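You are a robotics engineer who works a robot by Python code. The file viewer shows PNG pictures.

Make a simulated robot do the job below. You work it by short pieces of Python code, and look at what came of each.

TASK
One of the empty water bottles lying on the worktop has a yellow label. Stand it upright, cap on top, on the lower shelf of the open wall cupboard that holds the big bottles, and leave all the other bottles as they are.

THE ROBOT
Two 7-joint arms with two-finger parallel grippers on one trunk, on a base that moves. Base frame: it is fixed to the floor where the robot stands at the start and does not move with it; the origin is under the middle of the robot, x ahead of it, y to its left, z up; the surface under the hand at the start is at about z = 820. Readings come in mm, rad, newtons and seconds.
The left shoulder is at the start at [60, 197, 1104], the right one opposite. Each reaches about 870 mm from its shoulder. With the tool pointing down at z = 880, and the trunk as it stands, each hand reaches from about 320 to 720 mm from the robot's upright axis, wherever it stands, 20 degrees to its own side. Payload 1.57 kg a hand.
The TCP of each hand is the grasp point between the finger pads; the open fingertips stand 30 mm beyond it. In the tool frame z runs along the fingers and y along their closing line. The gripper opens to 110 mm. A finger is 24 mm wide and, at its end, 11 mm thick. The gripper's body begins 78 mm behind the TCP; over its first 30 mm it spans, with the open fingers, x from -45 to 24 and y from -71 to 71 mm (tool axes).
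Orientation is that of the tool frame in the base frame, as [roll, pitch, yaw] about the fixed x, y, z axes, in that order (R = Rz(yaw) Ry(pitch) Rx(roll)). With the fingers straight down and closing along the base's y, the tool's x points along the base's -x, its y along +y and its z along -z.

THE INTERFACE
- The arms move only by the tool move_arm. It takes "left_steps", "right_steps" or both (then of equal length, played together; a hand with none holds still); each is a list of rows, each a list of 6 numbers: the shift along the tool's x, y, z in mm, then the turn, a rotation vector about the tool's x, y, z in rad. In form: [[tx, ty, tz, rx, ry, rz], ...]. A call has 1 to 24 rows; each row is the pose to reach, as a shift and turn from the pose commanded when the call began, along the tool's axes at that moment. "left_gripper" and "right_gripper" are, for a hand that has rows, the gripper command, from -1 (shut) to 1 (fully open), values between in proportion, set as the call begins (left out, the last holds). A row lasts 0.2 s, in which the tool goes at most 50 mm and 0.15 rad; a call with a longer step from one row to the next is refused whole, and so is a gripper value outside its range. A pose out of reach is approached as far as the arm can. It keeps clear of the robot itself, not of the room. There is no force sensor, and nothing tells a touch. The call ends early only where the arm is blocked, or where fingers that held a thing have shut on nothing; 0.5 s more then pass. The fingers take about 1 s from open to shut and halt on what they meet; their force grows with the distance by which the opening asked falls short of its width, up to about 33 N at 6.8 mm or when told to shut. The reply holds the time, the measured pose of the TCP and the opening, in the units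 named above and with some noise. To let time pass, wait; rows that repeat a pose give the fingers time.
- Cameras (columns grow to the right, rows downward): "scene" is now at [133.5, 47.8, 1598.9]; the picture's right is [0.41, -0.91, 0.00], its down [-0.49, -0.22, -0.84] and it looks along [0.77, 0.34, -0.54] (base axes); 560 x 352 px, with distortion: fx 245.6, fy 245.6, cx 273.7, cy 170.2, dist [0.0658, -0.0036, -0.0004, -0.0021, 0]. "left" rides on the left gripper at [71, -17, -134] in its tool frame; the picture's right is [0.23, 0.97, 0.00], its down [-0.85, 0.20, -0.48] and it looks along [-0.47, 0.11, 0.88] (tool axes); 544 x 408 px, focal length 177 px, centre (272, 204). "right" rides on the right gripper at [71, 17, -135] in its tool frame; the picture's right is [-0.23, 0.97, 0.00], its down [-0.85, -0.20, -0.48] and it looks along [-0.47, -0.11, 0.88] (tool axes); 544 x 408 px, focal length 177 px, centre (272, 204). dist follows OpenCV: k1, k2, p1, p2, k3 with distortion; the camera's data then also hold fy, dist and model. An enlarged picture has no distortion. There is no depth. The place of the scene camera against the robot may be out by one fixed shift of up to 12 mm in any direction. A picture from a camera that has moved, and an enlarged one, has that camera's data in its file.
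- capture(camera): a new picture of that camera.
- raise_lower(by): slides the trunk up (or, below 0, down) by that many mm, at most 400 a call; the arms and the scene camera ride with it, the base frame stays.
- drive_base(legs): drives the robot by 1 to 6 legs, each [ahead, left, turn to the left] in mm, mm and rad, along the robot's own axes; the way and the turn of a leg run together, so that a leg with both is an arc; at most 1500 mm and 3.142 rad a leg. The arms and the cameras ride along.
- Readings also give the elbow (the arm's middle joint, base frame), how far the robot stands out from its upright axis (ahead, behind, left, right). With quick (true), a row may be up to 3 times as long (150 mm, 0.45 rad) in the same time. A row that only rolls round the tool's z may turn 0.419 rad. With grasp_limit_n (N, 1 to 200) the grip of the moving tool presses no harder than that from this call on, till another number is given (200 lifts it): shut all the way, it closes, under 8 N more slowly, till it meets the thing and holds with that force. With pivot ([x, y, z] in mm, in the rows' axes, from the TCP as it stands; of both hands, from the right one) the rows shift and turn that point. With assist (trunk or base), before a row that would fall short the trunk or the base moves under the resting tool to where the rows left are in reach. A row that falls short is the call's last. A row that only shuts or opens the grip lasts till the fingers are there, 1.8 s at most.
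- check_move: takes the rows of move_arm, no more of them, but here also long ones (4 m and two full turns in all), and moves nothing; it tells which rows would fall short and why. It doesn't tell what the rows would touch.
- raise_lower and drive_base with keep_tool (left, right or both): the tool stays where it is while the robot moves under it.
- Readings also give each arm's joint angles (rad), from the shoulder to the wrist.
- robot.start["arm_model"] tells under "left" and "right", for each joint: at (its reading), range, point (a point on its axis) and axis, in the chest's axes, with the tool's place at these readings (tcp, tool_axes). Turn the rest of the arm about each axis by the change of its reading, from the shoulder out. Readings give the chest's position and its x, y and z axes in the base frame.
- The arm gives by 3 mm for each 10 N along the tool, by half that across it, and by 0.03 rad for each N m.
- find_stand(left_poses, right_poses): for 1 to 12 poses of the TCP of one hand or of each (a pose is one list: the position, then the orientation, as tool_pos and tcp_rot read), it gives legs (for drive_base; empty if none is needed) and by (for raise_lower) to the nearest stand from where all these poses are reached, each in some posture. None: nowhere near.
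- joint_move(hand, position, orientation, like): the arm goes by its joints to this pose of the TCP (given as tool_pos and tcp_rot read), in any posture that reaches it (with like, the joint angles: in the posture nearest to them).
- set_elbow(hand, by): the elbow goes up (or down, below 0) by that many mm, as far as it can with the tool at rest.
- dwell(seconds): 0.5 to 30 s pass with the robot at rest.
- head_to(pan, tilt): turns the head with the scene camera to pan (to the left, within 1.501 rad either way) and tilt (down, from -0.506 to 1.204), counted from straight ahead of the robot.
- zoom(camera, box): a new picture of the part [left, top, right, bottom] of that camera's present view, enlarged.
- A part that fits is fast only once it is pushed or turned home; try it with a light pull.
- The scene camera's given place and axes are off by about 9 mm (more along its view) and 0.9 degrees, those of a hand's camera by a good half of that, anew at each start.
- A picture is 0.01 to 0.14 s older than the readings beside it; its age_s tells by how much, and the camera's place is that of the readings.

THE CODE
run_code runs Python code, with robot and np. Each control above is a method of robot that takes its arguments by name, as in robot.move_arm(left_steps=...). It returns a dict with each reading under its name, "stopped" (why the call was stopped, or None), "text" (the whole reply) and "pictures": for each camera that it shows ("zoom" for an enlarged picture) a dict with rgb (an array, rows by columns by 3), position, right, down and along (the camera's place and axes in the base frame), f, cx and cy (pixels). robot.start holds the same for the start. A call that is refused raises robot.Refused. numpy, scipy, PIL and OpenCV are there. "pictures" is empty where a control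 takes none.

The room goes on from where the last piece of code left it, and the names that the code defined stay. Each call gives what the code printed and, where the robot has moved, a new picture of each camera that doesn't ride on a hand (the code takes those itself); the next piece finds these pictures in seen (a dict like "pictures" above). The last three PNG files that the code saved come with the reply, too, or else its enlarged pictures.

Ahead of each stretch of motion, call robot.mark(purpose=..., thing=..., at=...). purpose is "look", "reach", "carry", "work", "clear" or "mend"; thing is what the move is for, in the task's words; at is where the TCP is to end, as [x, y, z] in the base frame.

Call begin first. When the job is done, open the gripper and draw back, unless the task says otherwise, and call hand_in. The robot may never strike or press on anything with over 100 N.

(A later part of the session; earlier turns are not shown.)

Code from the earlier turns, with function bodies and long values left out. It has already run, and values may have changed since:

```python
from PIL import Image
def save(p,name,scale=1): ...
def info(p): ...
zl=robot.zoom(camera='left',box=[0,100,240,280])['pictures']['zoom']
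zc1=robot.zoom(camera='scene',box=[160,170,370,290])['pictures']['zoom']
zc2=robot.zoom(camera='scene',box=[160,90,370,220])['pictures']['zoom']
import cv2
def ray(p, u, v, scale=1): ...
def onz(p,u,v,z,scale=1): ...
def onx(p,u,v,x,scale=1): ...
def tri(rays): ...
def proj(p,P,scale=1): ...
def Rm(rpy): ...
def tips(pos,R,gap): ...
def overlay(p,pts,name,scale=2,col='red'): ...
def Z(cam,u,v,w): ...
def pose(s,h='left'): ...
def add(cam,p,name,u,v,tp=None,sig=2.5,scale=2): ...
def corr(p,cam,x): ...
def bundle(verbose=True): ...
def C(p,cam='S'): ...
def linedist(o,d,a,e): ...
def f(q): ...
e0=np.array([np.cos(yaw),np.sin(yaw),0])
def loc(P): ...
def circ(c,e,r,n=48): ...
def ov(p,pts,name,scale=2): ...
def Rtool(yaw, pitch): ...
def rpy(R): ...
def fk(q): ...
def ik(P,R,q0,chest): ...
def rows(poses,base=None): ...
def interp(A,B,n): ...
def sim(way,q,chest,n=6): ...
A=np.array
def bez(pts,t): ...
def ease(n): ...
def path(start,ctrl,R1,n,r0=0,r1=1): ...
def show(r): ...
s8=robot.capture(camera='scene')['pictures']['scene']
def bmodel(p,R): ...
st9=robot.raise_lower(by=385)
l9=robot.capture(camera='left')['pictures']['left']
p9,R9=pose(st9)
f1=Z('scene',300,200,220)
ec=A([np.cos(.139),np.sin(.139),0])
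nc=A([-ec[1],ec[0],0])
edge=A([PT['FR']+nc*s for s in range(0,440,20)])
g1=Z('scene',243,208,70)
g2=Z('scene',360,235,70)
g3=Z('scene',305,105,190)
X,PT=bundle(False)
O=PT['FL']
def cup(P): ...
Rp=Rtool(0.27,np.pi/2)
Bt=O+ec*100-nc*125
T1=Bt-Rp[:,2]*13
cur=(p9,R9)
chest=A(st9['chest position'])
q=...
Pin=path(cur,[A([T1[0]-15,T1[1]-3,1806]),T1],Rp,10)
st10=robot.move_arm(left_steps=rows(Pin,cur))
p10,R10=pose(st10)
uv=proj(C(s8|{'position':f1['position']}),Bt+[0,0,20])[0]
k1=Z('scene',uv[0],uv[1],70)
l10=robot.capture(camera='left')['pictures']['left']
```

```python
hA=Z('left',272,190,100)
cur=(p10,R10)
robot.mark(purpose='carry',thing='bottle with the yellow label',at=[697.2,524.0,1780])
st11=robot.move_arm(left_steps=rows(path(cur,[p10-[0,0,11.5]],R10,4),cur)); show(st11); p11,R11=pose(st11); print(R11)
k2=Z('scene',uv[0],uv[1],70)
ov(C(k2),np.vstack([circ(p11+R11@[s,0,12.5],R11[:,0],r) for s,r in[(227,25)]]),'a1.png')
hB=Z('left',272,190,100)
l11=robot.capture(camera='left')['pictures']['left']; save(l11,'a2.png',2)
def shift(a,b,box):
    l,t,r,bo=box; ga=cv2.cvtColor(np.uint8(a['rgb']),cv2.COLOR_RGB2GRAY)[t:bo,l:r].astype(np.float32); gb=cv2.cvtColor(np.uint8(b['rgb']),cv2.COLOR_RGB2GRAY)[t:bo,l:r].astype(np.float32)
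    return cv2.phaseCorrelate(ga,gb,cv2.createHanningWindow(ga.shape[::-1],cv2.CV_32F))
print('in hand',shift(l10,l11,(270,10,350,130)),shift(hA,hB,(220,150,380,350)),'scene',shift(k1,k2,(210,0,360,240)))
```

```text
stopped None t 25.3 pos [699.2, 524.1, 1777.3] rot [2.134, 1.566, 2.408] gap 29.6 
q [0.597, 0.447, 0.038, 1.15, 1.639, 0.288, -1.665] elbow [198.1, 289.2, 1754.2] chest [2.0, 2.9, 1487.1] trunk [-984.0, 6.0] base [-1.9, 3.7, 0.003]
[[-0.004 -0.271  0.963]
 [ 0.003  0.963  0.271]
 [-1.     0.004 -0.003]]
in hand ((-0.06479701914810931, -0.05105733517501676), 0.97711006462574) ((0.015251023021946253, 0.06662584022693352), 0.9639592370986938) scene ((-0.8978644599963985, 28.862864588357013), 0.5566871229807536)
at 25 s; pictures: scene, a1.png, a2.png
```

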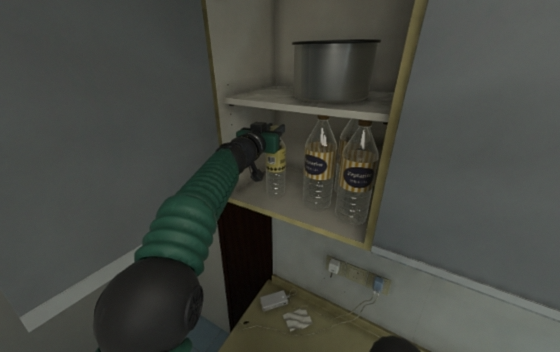

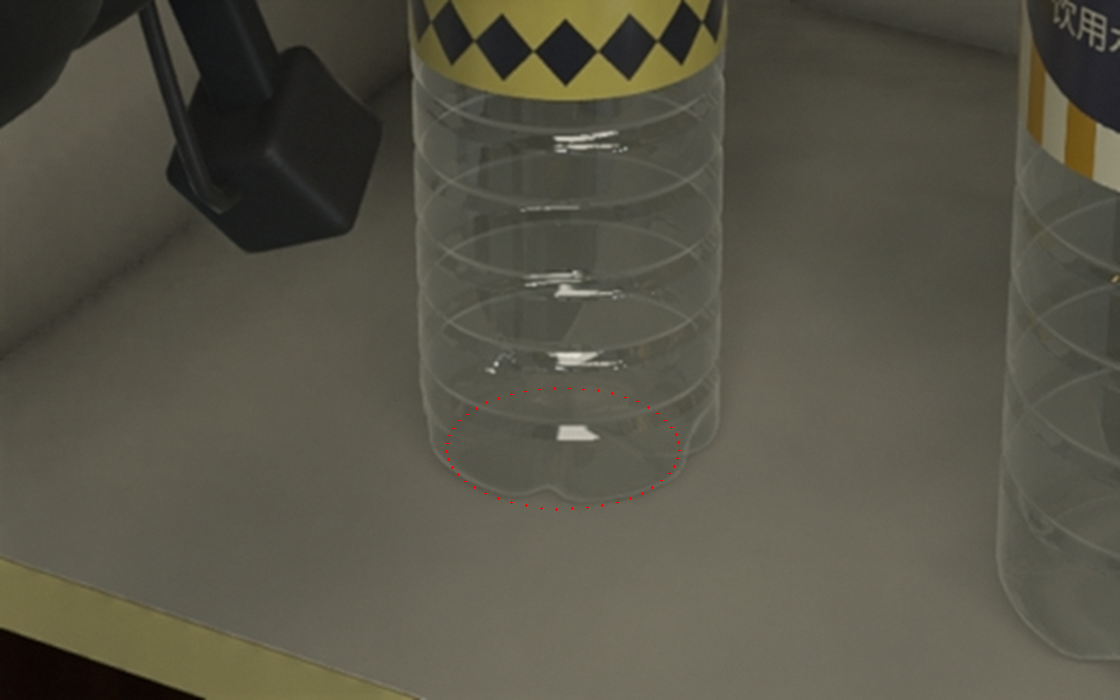

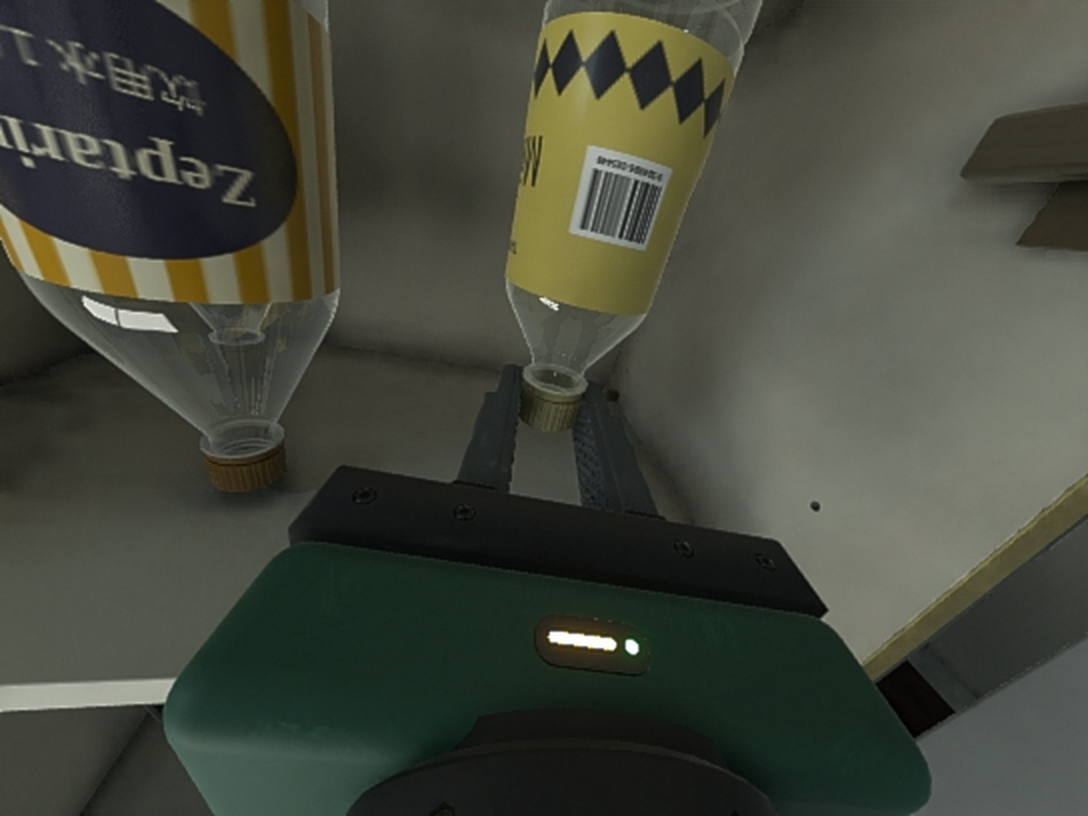

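```python
add('L',l10,'h1',794,533,sig=1.5); add('L',l10,'h2',833,483,sig=1.5); add('L',l11,'h2',815,506,sig=1.5)
tp=pose(st11)
for n,a in[('td1',(566,53)),('td0',(630,48)),('td2',(504,46))]: add('S',k2,n,*a,tp=tp,sig=3)
tp=pose(st9)
for n,a in[('td1',(508,106)),('td0',(592,98)),('td2',(431,98))]: add('S',g1,n,*a,tp=tp,sig=3)
X,PT=bundle(False)
for n in('FL','FR','BL','h1','h2','td1','d1'): print(n,PT[n].round(1))
# base to diamond row, from the lying bottle
for u,v,z in[(818,142,852+25),(818,167,852-25),(818,154,852)]: print((PT['d1']-onz(C(zl,'L'),u,v,z,2))@e0)
print('diamond z now',(p11+R11@PT['td1'])[2])
a=np.float32(k1['rgb'])[150:300,170:400]; b=np.float32(k2['rgb'])[150:300,170:400]
im=np.hstack([a,b]); im=np.clip((im-im.mean())*5+128,0,255); Image.fromarray(np.uint8(im)).resize((1380,450),Image.LANCZOS).save('a1.png')
```

```text
FL [ 594.9  636.9 1553.6]
FR [ 653.1  204.7 1554.2]
BL [ 901.8  674.4 1556. ]
h1 [ 643.7  644.2 1819.1]
h2 [ 644.2  645.4 1787.1]
td1 [117.  -13.9 -19.1]
d1 [481.8 321.4 881.8]
112.14418496599359
96.05537097374349
104.636858276646
diamond z now 1660.33041747162
at 25 s; pictures: a1.png
```

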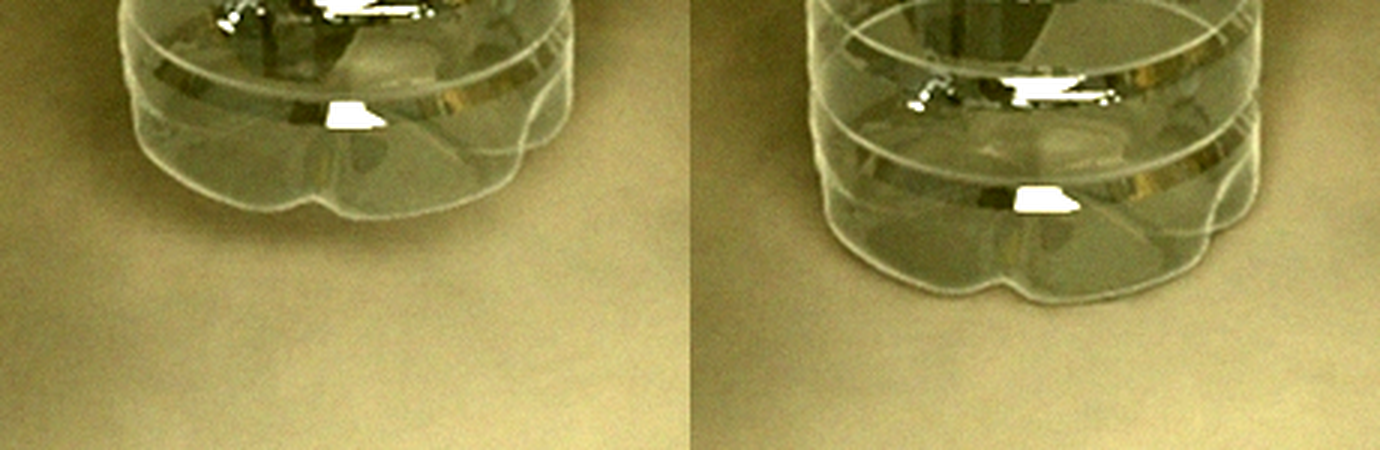

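```python
cur=(p11,R11); Bk=p11-R11[:,2]*190
robot.mark(purpose='clear',thing='bottle with the yellow label',at=Bk.round(1).tolist())
st12=robot.move_arm(left_steps=[[0,0,0,0,0,0]],left_gripper=0.4); show(st12)
l12=robot.capture(camera='left')['pictures']['left']; save(l12,'a1.png',2)
sh=shift(l11,l12,(270,10,350,130)); print(sh)
if st12['left_finger_gap']>60 and np.hypot(*sh[0])<8 and sh[1]>0.3:
    st13=robot.move_arm(left_steps=rows(path(cur,[Bk],R11,8),cur),left_gripper=1); show(st13)
    l13=robot.capture(camera='left')['pictures']['left']; save(l13,'a2.png',2)
k3=Z('scene',300,175,240); save(k3,'a3.png',2)
```

```text
stopped None t 26.0 pos [698.2, 525.8, 1777.0] rot [2.498, 1.565, 2.767] gap 77.3 
q [0.595, 0.45, 0.035, 1.145, 1.627, 0.29, -1.651] elbow [199.4, 292.6, 1751.5] chest [2.2, 3.0, 1487.1] trunk [-984.0, 6.0] base [-1.9, 3.7, 0.003]
((-0.7926772477927955, -1.6185959095344984), 0.8623831367492676)
stopped None t 28.4 pos [516.4, 473.9, 1777.6] rot [1.227, 1.565, 1.501] gap 110.0 
q [0.707, -0.136, -0.047, 1.894, 1.916, 0.511, -1.974] elbow [54.0, 195.4, 1799.8] chest [2.8, 2.3, 1488.1] trunk [-984.0, 6.0] base [-1.9, 3.7, 0.003]
at 28 s; pictures: scene, a1.png, a2.png, a3.png
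```

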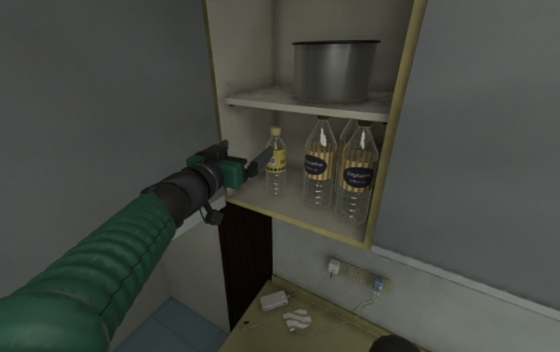

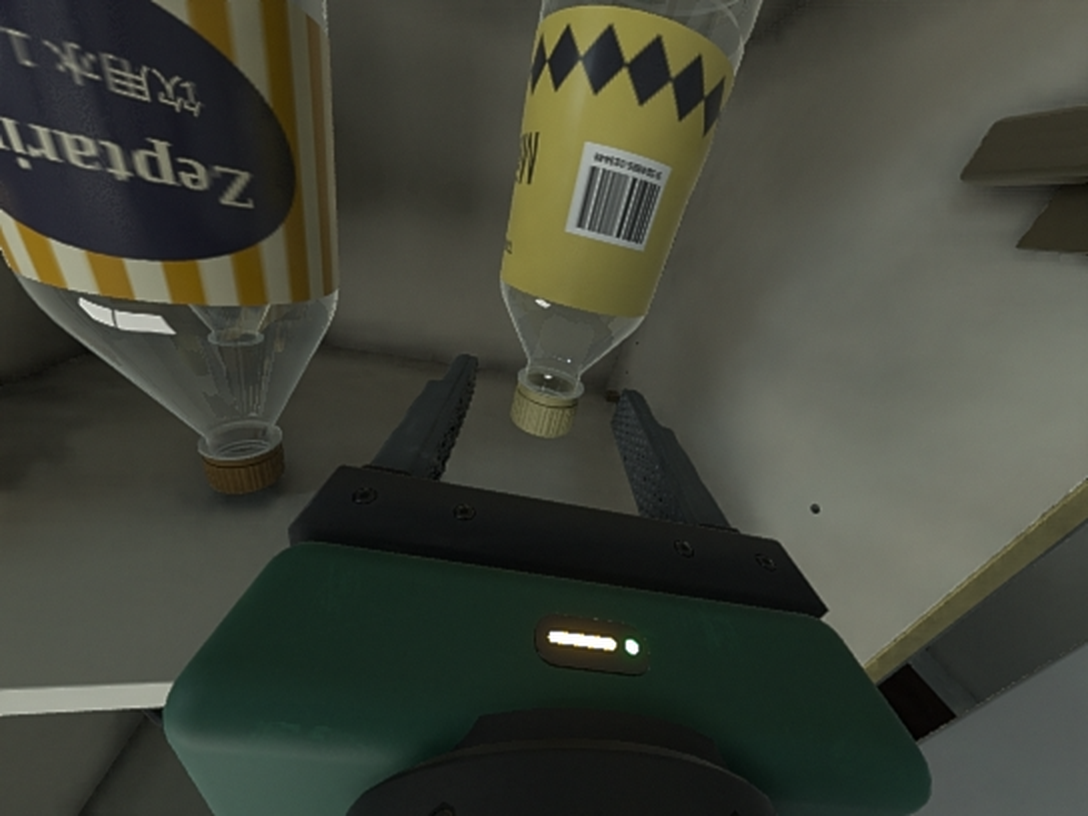

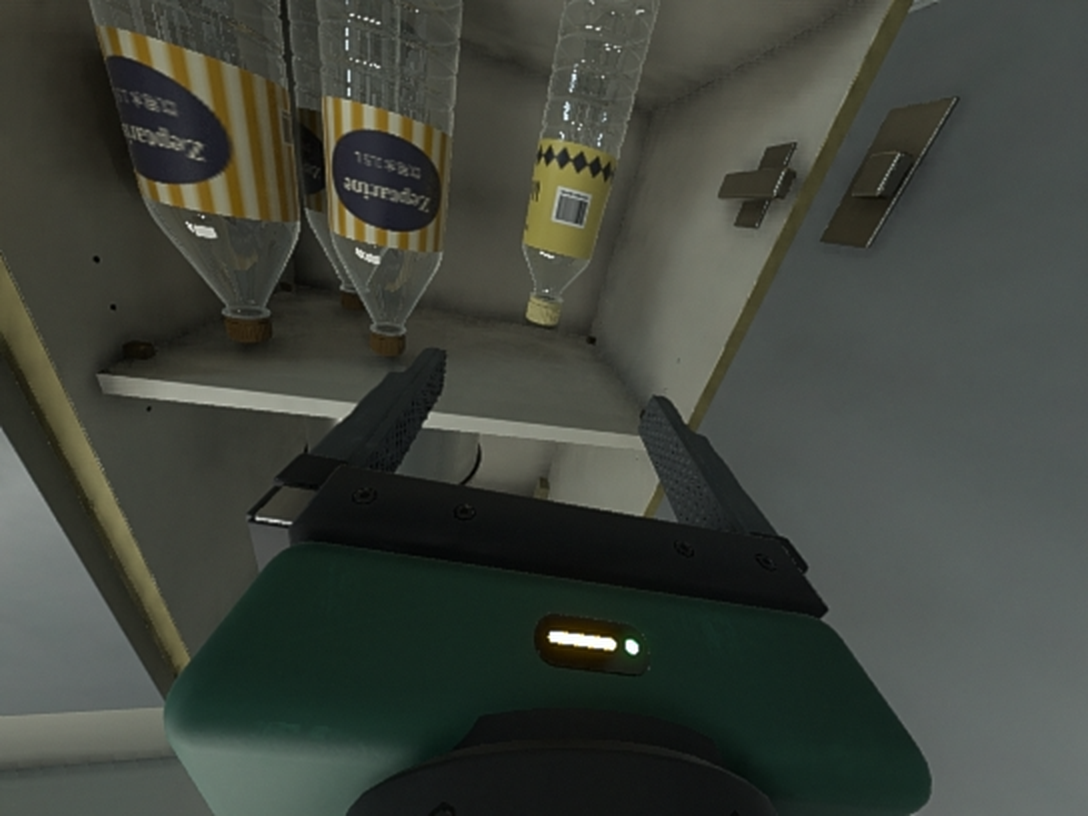

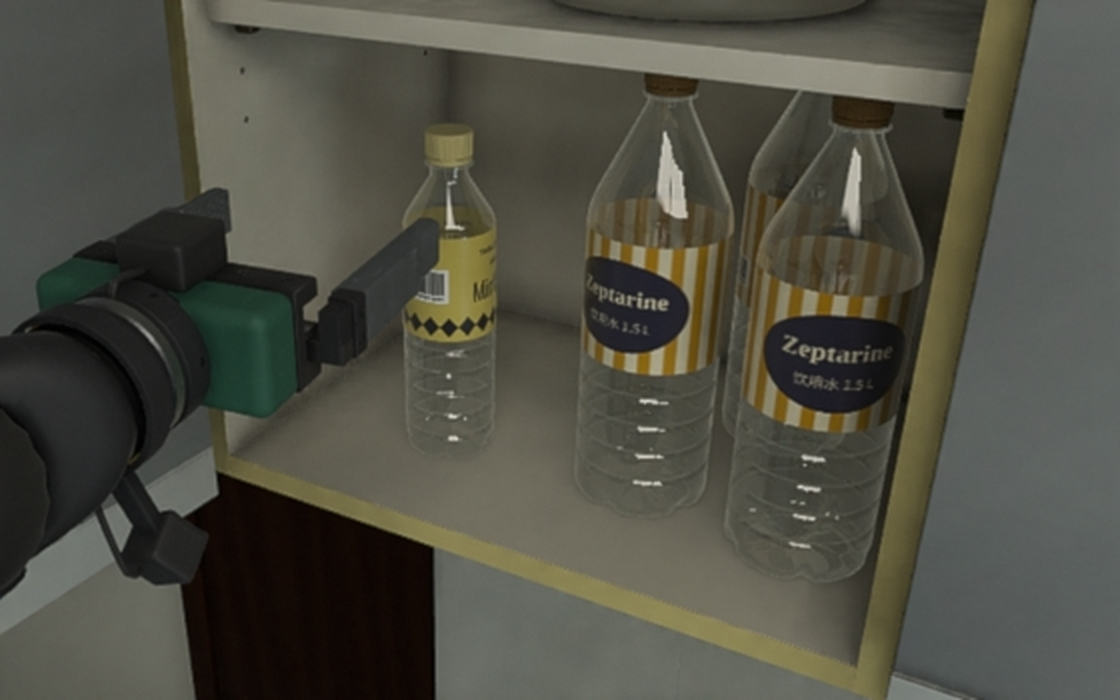

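```python
r14=Z('right',275,160,220)
ov(C(r14,'R'),A([PT[k] for k in('b2t','b2b','b3t','b3b','b4b','b5a')]),'a1.png')
k4=Z('scene',300,175,240); print(shift(k3,k4,(195,55,255,235)))
```

```text
((0.0026510678735043314, -0.022043584819584794), 0.9965983201839306)
at 28 s; pictures: a1.png
```

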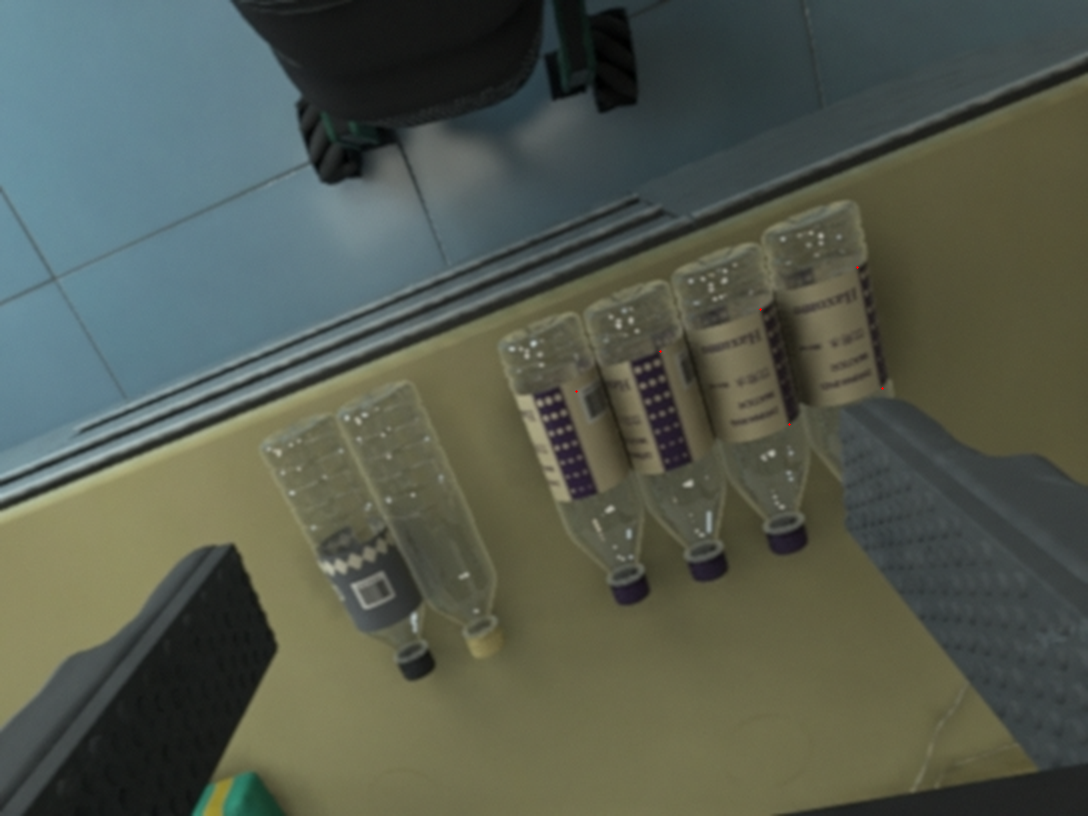

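Request:
hand_in()

```text
Handed in.
```

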